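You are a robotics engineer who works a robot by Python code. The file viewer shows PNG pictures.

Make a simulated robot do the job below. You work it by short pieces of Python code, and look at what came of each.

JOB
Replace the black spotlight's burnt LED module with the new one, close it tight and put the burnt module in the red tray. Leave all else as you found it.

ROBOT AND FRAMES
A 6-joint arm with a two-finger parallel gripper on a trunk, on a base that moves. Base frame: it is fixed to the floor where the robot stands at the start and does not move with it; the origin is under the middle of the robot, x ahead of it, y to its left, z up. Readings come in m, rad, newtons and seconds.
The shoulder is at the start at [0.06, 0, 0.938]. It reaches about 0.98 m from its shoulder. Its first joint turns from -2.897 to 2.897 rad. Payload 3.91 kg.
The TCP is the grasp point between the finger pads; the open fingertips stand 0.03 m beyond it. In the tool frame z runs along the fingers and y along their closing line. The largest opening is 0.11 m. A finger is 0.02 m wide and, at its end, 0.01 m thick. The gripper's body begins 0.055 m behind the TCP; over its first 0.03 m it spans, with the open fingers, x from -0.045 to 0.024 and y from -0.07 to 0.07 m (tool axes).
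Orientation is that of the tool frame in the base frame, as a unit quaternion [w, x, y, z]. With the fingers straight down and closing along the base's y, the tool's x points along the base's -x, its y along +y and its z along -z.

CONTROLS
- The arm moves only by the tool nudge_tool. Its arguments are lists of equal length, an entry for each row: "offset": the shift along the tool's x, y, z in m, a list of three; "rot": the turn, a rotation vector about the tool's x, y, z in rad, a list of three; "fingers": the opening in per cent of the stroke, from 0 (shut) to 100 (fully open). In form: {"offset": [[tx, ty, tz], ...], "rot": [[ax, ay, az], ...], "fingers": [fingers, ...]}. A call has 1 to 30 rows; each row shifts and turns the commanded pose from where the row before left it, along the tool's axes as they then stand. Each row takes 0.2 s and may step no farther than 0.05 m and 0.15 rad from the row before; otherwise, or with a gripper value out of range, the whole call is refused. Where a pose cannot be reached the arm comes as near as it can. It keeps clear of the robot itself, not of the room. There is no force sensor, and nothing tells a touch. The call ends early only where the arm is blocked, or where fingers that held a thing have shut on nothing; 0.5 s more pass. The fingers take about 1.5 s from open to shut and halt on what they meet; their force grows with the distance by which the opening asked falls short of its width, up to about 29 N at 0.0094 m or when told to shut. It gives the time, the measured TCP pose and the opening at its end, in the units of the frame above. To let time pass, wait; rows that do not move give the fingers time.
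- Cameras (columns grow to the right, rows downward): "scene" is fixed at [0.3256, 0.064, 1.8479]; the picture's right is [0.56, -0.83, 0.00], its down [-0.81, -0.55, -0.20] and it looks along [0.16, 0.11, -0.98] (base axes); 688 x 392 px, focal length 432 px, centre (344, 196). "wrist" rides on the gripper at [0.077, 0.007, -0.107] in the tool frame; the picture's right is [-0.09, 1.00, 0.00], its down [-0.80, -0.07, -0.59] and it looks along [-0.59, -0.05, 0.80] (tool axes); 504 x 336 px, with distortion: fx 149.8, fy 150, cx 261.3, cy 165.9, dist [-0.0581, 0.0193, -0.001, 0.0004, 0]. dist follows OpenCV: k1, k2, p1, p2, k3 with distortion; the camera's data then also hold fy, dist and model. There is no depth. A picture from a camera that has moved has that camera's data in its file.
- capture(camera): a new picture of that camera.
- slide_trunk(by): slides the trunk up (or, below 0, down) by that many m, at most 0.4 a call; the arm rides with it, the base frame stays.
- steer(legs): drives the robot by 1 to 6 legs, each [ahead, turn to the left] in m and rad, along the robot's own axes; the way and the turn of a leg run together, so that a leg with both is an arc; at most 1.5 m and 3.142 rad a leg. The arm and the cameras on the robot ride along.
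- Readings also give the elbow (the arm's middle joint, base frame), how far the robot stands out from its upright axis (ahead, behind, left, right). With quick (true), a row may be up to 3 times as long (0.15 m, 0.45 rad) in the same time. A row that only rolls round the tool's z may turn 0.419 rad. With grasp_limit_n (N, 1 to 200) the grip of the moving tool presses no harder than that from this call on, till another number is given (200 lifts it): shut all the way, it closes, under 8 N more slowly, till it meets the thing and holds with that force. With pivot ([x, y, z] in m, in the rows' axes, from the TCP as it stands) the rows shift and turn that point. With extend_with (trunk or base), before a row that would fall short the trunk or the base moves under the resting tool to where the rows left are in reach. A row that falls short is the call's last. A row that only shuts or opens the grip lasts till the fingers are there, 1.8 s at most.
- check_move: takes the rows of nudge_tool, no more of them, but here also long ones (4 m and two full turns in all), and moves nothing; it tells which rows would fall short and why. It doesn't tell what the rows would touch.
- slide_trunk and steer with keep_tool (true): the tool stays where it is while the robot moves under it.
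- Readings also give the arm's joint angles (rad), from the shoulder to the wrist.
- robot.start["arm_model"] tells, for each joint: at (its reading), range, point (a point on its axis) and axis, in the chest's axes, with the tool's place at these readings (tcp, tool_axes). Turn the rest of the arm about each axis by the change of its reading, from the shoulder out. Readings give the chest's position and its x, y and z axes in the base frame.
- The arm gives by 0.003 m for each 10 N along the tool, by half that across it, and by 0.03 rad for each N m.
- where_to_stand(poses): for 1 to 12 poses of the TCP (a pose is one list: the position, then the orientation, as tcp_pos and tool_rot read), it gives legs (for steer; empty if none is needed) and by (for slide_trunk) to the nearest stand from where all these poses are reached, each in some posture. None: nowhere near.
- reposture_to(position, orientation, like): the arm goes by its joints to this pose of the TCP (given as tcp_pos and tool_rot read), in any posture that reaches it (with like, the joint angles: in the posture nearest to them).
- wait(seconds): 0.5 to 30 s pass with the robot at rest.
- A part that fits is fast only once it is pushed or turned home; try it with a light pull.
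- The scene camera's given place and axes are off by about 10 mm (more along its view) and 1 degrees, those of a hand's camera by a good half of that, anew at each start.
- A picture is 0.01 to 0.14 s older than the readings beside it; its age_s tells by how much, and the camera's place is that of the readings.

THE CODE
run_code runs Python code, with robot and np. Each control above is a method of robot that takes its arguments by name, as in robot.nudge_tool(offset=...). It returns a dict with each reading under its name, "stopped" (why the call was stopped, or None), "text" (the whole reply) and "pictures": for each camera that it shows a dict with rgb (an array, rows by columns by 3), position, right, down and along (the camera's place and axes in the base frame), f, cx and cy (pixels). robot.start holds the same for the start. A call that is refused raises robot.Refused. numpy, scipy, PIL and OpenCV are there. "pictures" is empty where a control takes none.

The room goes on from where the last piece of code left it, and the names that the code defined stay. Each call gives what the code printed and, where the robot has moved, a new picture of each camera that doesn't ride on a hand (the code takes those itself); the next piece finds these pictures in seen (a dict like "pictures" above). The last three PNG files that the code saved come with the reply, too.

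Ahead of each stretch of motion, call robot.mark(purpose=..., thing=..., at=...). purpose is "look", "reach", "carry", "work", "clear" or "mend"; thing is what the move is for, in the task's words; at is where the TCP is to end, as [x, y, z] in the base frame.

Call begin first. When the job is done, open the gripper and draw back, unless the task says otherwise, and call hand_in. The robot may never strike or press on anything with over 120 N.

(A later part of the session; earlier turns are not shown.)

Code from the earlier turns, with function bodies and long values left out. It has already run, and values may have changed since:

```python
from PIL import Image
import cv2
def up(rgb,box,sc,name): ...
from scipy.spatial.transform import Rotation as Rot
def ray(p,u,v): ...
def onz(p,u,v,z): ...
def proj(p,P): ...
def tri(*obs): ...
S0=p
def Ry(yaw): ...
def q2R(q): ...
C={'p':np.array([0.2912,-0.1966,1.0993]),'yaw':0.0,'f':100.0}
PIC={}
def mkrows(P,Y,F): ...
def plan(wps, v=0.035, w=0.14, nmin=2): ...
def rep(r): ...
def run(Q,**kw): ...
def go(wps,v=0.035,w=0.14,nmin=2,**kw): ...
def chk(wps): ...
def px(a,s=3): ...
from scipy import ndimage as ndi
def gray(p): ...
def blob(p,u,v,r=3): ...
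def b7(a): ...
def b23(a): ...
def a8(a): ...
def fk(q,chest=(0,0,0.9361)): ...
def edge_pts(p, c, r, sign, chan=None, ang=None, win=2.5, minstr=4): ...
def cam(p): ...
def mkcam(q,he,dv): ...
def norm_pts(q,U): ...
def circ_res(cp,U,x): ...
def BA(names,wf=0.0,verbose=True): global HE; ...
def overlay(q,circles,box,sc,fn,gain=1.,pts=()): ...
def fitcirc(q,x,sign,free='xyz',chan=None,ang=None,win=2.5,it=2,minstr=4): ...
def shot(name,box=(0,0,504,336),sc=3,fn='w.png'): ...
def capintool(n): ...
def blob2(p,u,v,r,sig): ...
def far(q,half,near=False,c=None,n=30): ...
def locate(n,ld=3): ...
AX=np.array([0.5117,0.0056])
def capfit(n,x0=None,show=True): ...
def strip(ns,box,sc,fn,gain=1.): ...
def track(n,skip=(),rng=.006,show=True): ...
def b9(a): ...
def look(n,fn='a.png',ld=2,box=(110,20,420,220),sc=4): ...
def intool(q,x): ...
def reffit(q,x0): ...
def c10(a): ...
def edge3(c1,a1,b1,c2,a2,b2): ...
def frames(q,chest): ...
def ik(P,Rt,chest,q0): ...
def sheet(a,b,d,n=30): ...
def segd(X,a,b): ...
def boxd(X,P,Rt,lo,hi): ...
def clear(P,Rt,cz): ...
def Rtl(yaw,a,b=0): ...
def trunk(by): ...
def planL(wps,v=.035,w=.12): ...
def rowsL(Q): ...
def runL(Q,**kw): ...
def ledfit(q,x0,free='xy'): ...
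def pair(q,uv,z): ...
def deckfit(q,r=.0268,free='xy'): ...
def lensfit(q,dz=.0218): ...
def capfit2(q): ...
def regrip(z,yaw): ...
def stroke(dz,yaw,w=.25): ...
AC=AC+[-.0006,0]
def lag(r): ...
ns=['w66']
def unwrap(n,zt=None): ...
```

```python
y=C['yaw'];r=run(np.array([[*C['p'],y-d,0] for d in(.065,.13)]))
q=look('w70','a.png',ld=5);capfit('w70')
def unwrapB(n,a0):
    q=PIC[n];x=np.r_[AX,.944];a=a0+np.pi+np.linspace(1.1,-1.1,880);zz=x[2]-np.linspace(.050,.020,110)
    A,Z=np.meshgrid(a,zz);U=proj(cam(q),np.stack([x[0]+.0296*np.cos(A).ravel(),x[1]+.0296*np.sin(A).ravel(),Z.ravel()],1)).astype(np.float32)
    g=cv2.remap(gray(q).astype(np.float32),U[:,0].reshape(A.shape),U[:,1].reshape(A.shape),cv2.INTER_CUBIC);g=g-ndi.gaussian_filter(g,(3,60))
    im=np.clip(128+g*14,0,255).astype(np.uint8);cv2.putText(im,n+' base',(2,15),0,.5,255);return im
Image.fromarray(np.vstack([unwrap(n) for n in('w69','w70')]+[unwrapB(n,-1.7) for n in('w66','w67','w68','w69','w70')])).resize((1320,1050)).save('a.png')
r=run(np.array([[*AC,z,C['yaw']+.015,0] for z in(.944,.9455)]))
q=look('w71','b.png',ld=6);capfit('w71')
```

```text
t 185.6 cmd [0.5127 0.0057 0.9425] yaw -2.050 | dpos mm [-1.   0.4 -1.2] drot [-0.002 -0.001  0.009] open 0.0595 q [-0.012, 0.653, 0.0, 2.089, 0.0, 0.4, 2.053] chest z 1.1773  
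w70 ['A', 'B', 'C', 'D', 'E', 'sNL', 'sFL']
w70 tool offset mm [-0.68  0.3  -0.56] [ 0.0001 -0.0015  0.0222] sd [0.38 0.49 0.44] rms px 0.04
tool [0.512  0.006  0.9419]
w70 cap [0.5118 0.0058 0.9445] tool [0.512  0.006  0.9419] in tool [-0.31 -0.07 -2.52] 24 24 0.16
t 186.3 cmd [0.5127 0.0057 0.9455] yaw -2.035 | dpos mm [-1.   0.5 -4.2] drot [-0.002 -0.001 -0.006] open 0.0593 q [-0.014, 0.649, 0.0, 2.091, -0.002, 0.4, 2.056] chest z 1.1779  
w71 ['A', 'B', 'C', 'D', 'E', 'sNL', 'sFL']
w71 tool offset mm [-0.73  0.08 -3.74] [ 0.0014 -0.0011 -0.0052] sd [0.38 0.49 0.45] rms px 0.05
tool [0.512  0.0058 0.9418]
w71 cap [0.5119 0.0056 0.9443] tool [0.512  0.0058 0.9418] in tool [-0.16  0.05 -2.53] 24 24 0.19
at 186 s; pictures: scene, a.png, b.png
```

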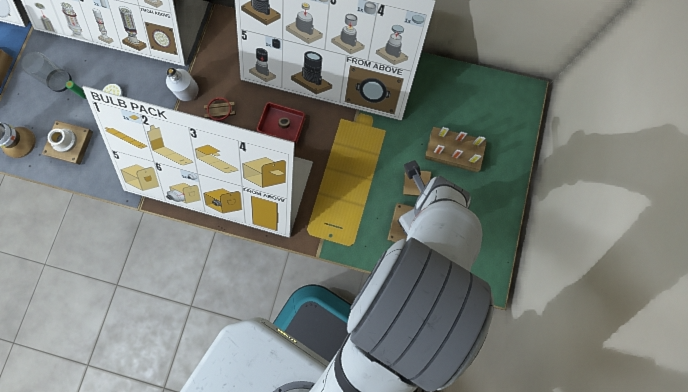

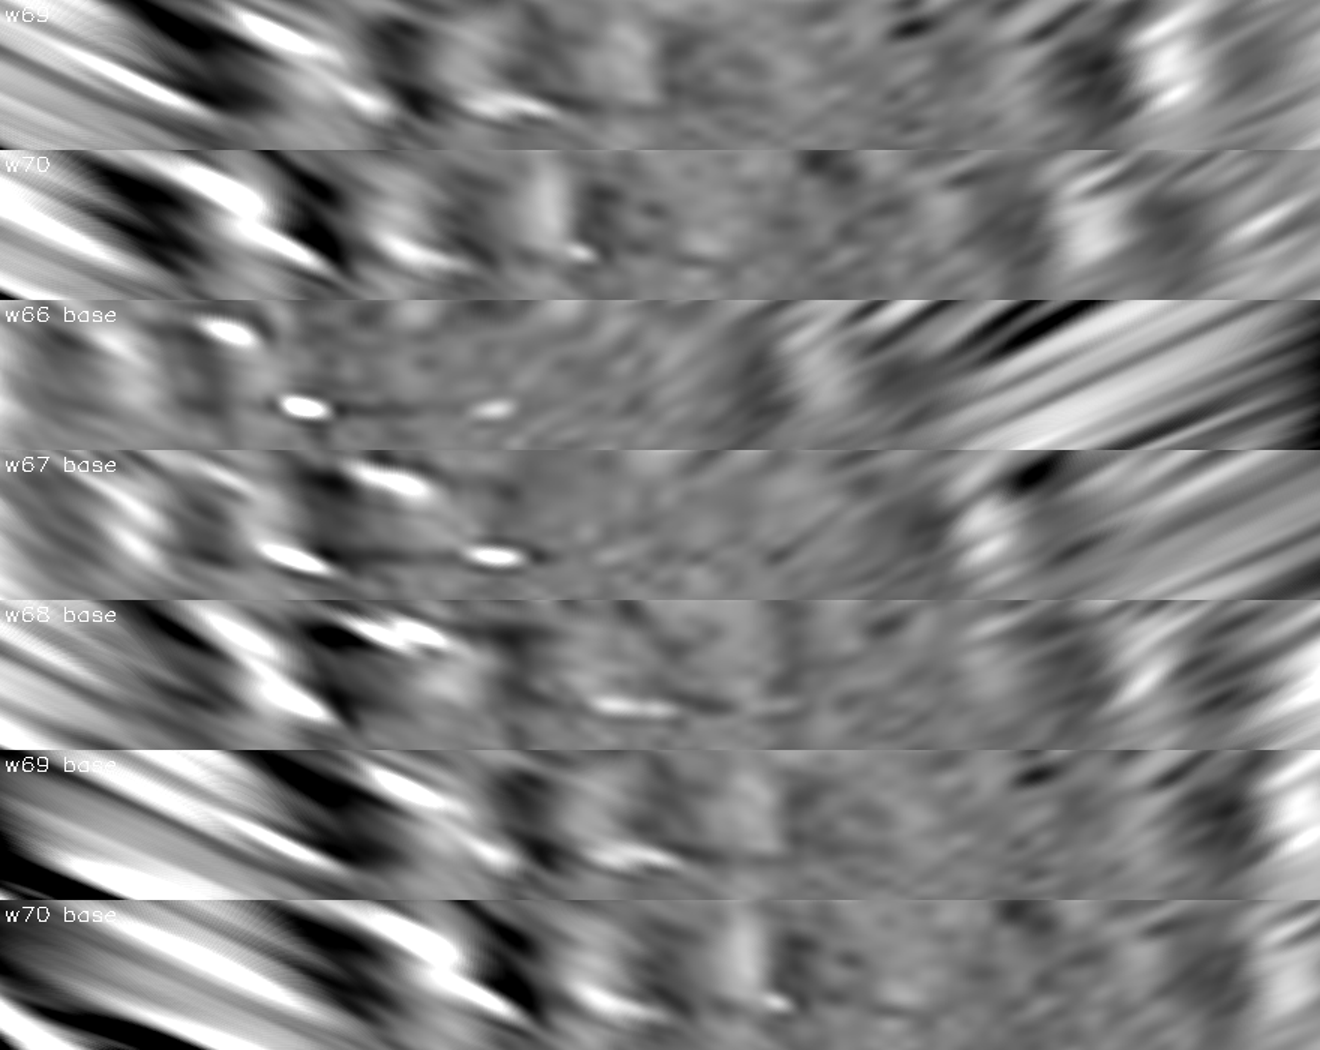

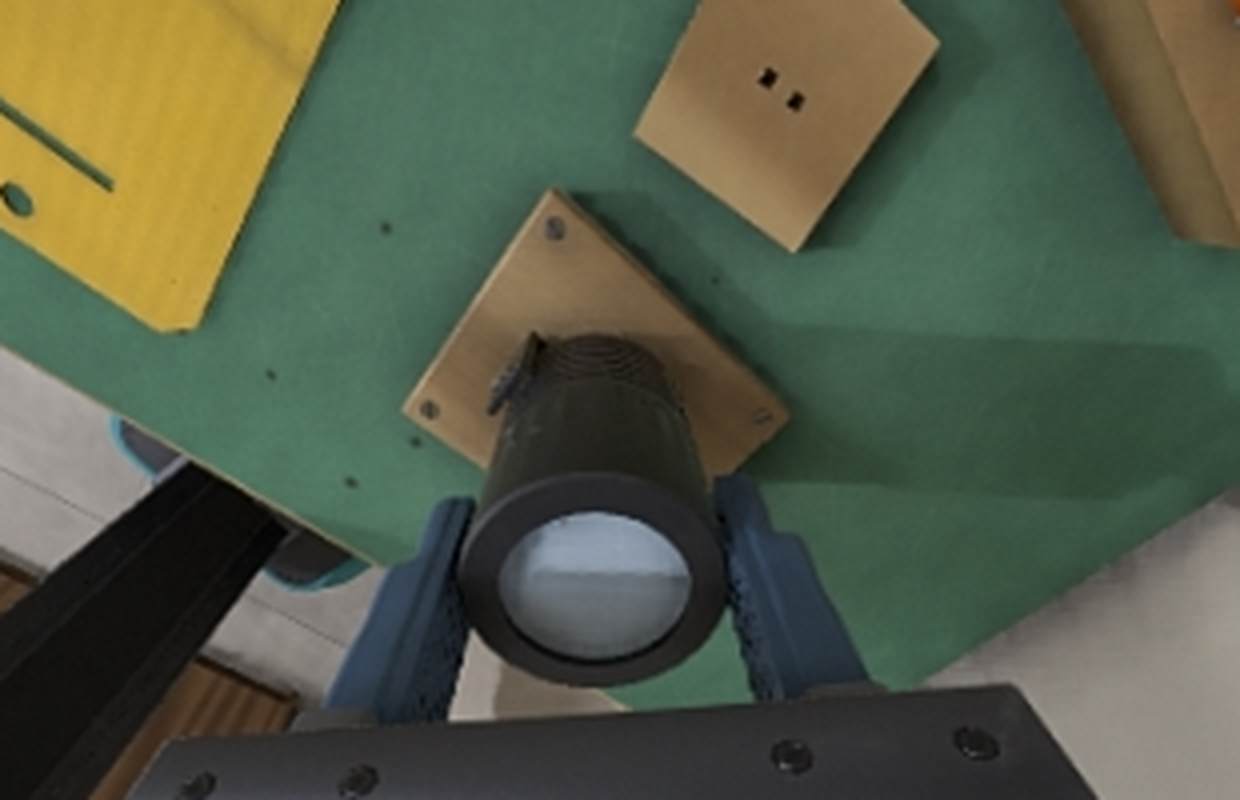

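```python
robot.mark(purpose='clear',thing="black spotlight",at=[0.49,-0.06,1.09])
y=C['yaw'];r=run(np.array([[*AC,.943,y,0],[*AC,.943,y,72]]))
r=go([([*AC,0.99],y,85),([0.49,-0.06,1.09],-1.6,100)],v=0.028)
q=look('w72','a.png',box=(0,0,504,336),sc=3);capfit('w72',np.r_[AX,.944]);capfit('w1',np.r_[AX,.944])
S1=robot.capture(camera='scene')['pictures']['scene']
a=np.vstack([S0['rgb'][0:320,0:560],S1['rgb'][0:320,0:560]]);Image.fromarray(a).resize((1232,1408),Image.LANCZOS).save('b.png')
```

```text
t 187.2 cmd [0.5127 0.0057 0.943 ] yaw -2.035 | dpos mm [-2.2 -1.4 -1.3] drot [-0.002 -0.001 -0.006] open 0.0795 q [-0.014, 0.649, 0.0, 2.091, 0.0, 0.401, 2.058] chest z 1.1784  
t 189.3 cmd [ 0.49 -0.06  1.09] yaw -1.600 | dpos mm [-2.4 -0.2 -1.1] drot [ 0.     0.    -0.008] open 0.1082 q [0.14, 0.312, 0.0, 2.108, 0.0, 0.721, 1.468] chest z 1.1783  
w72 ['A', 'B', 'C', 'D', 'E', 'F', 'G', 'sNL', 'sFL', 'H']
w72 tool offset mm [-0.62  0.62 -0.35] [ 0.0052  0.0011 -0.0055] sd [0.9  0.69 0.4 ] rms px 0.09
tool [ 0.4894 -0.0594  1.0897]
w72 cap [0.5127 0.0056 0.9443] tool [ 0.4894 -0.0594  1.0897] in tool [ 65.63  21.43 145.34] 22 24 0.11
w1 cap [0.5117 0.0054 0.9434] tool [ 0.4999 -0.0296  1.0399] in tool [35.35 10.78 96.52] 24 22 0.20
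at 189 s; pictures: scene, a.png, b.png
```

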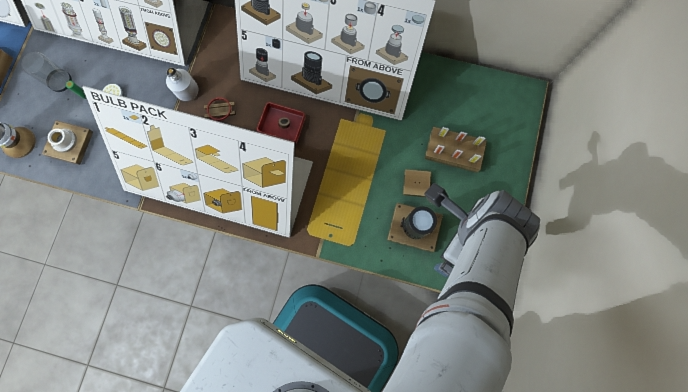

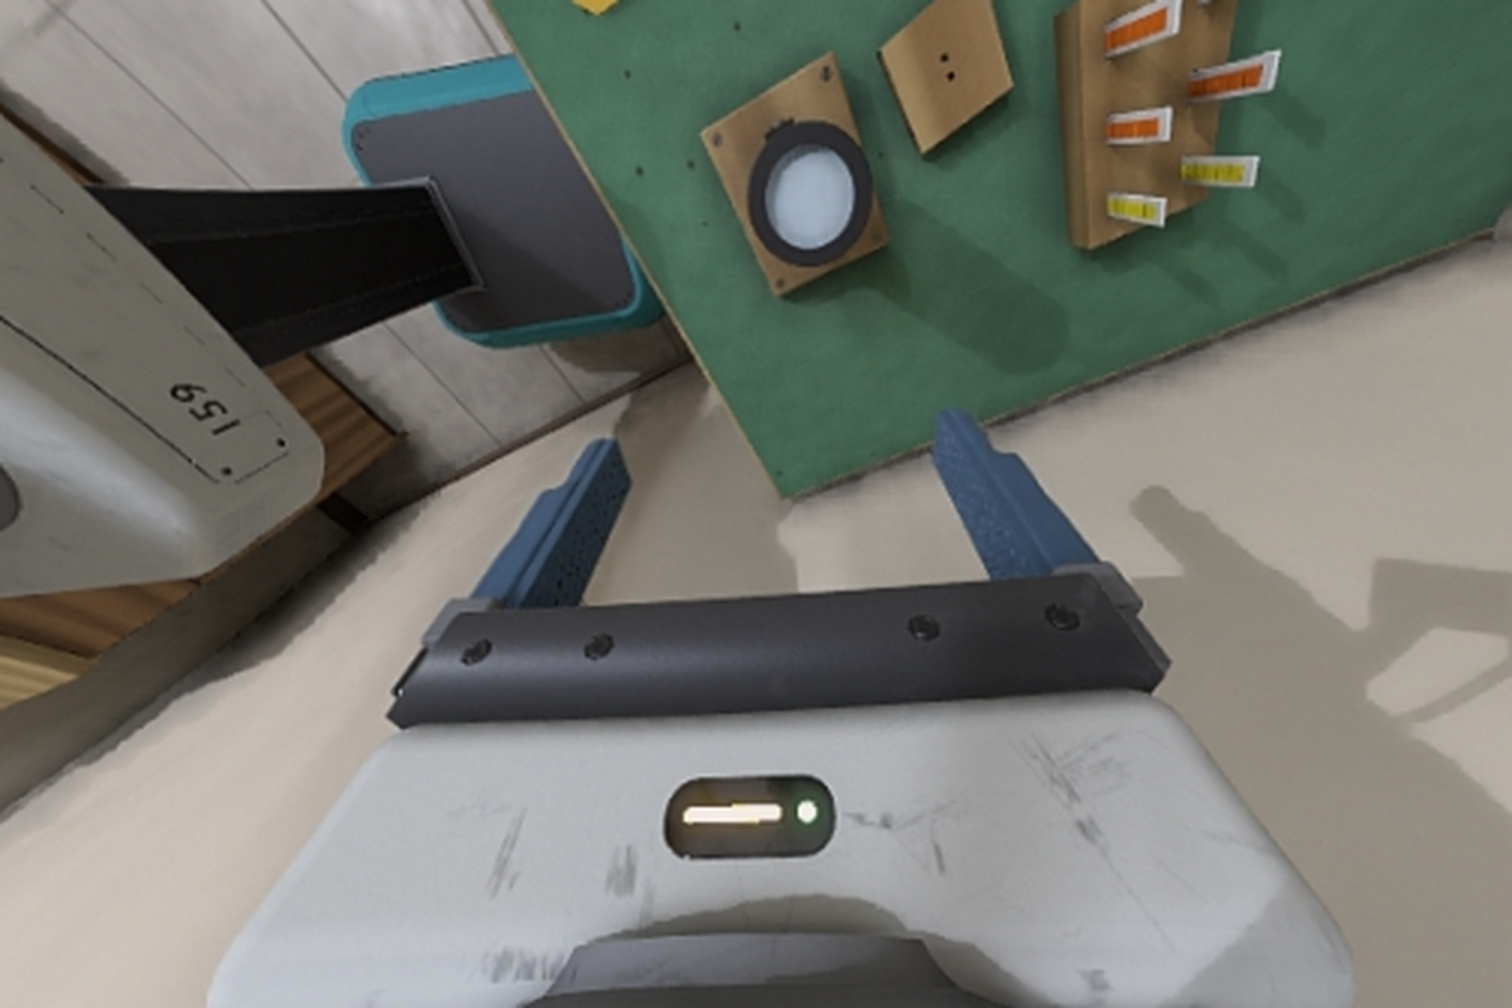

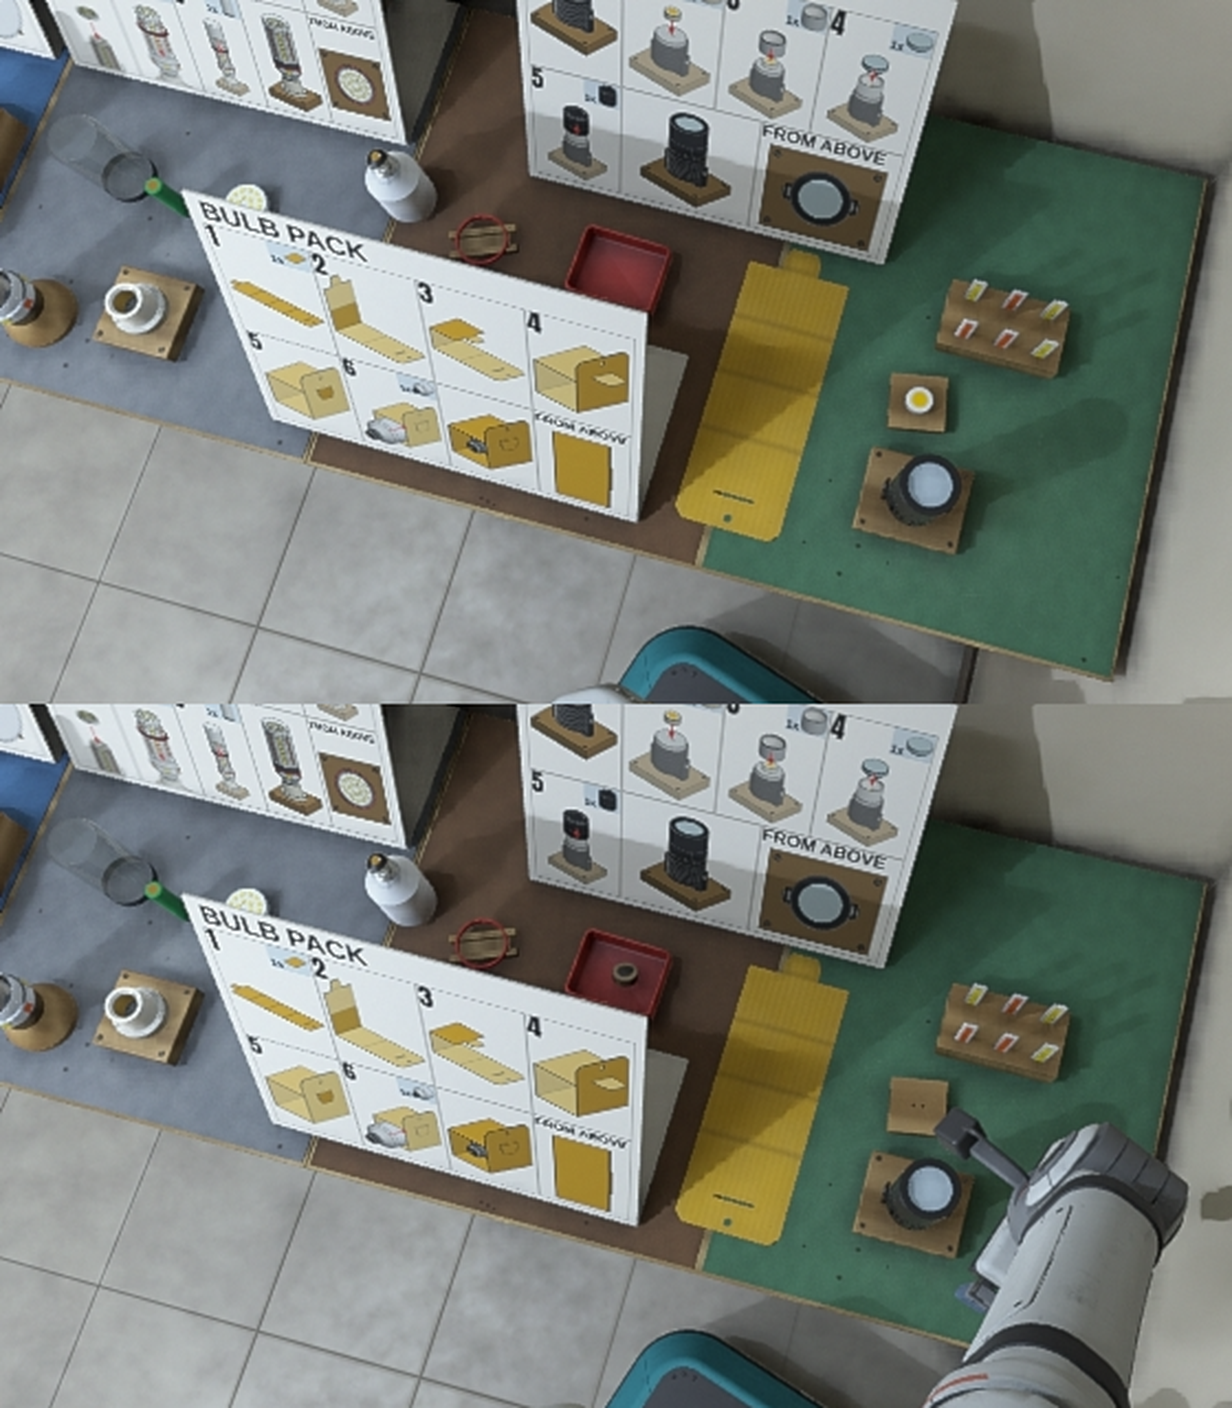

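Request:
hand_in()

```text
Handed in.
```

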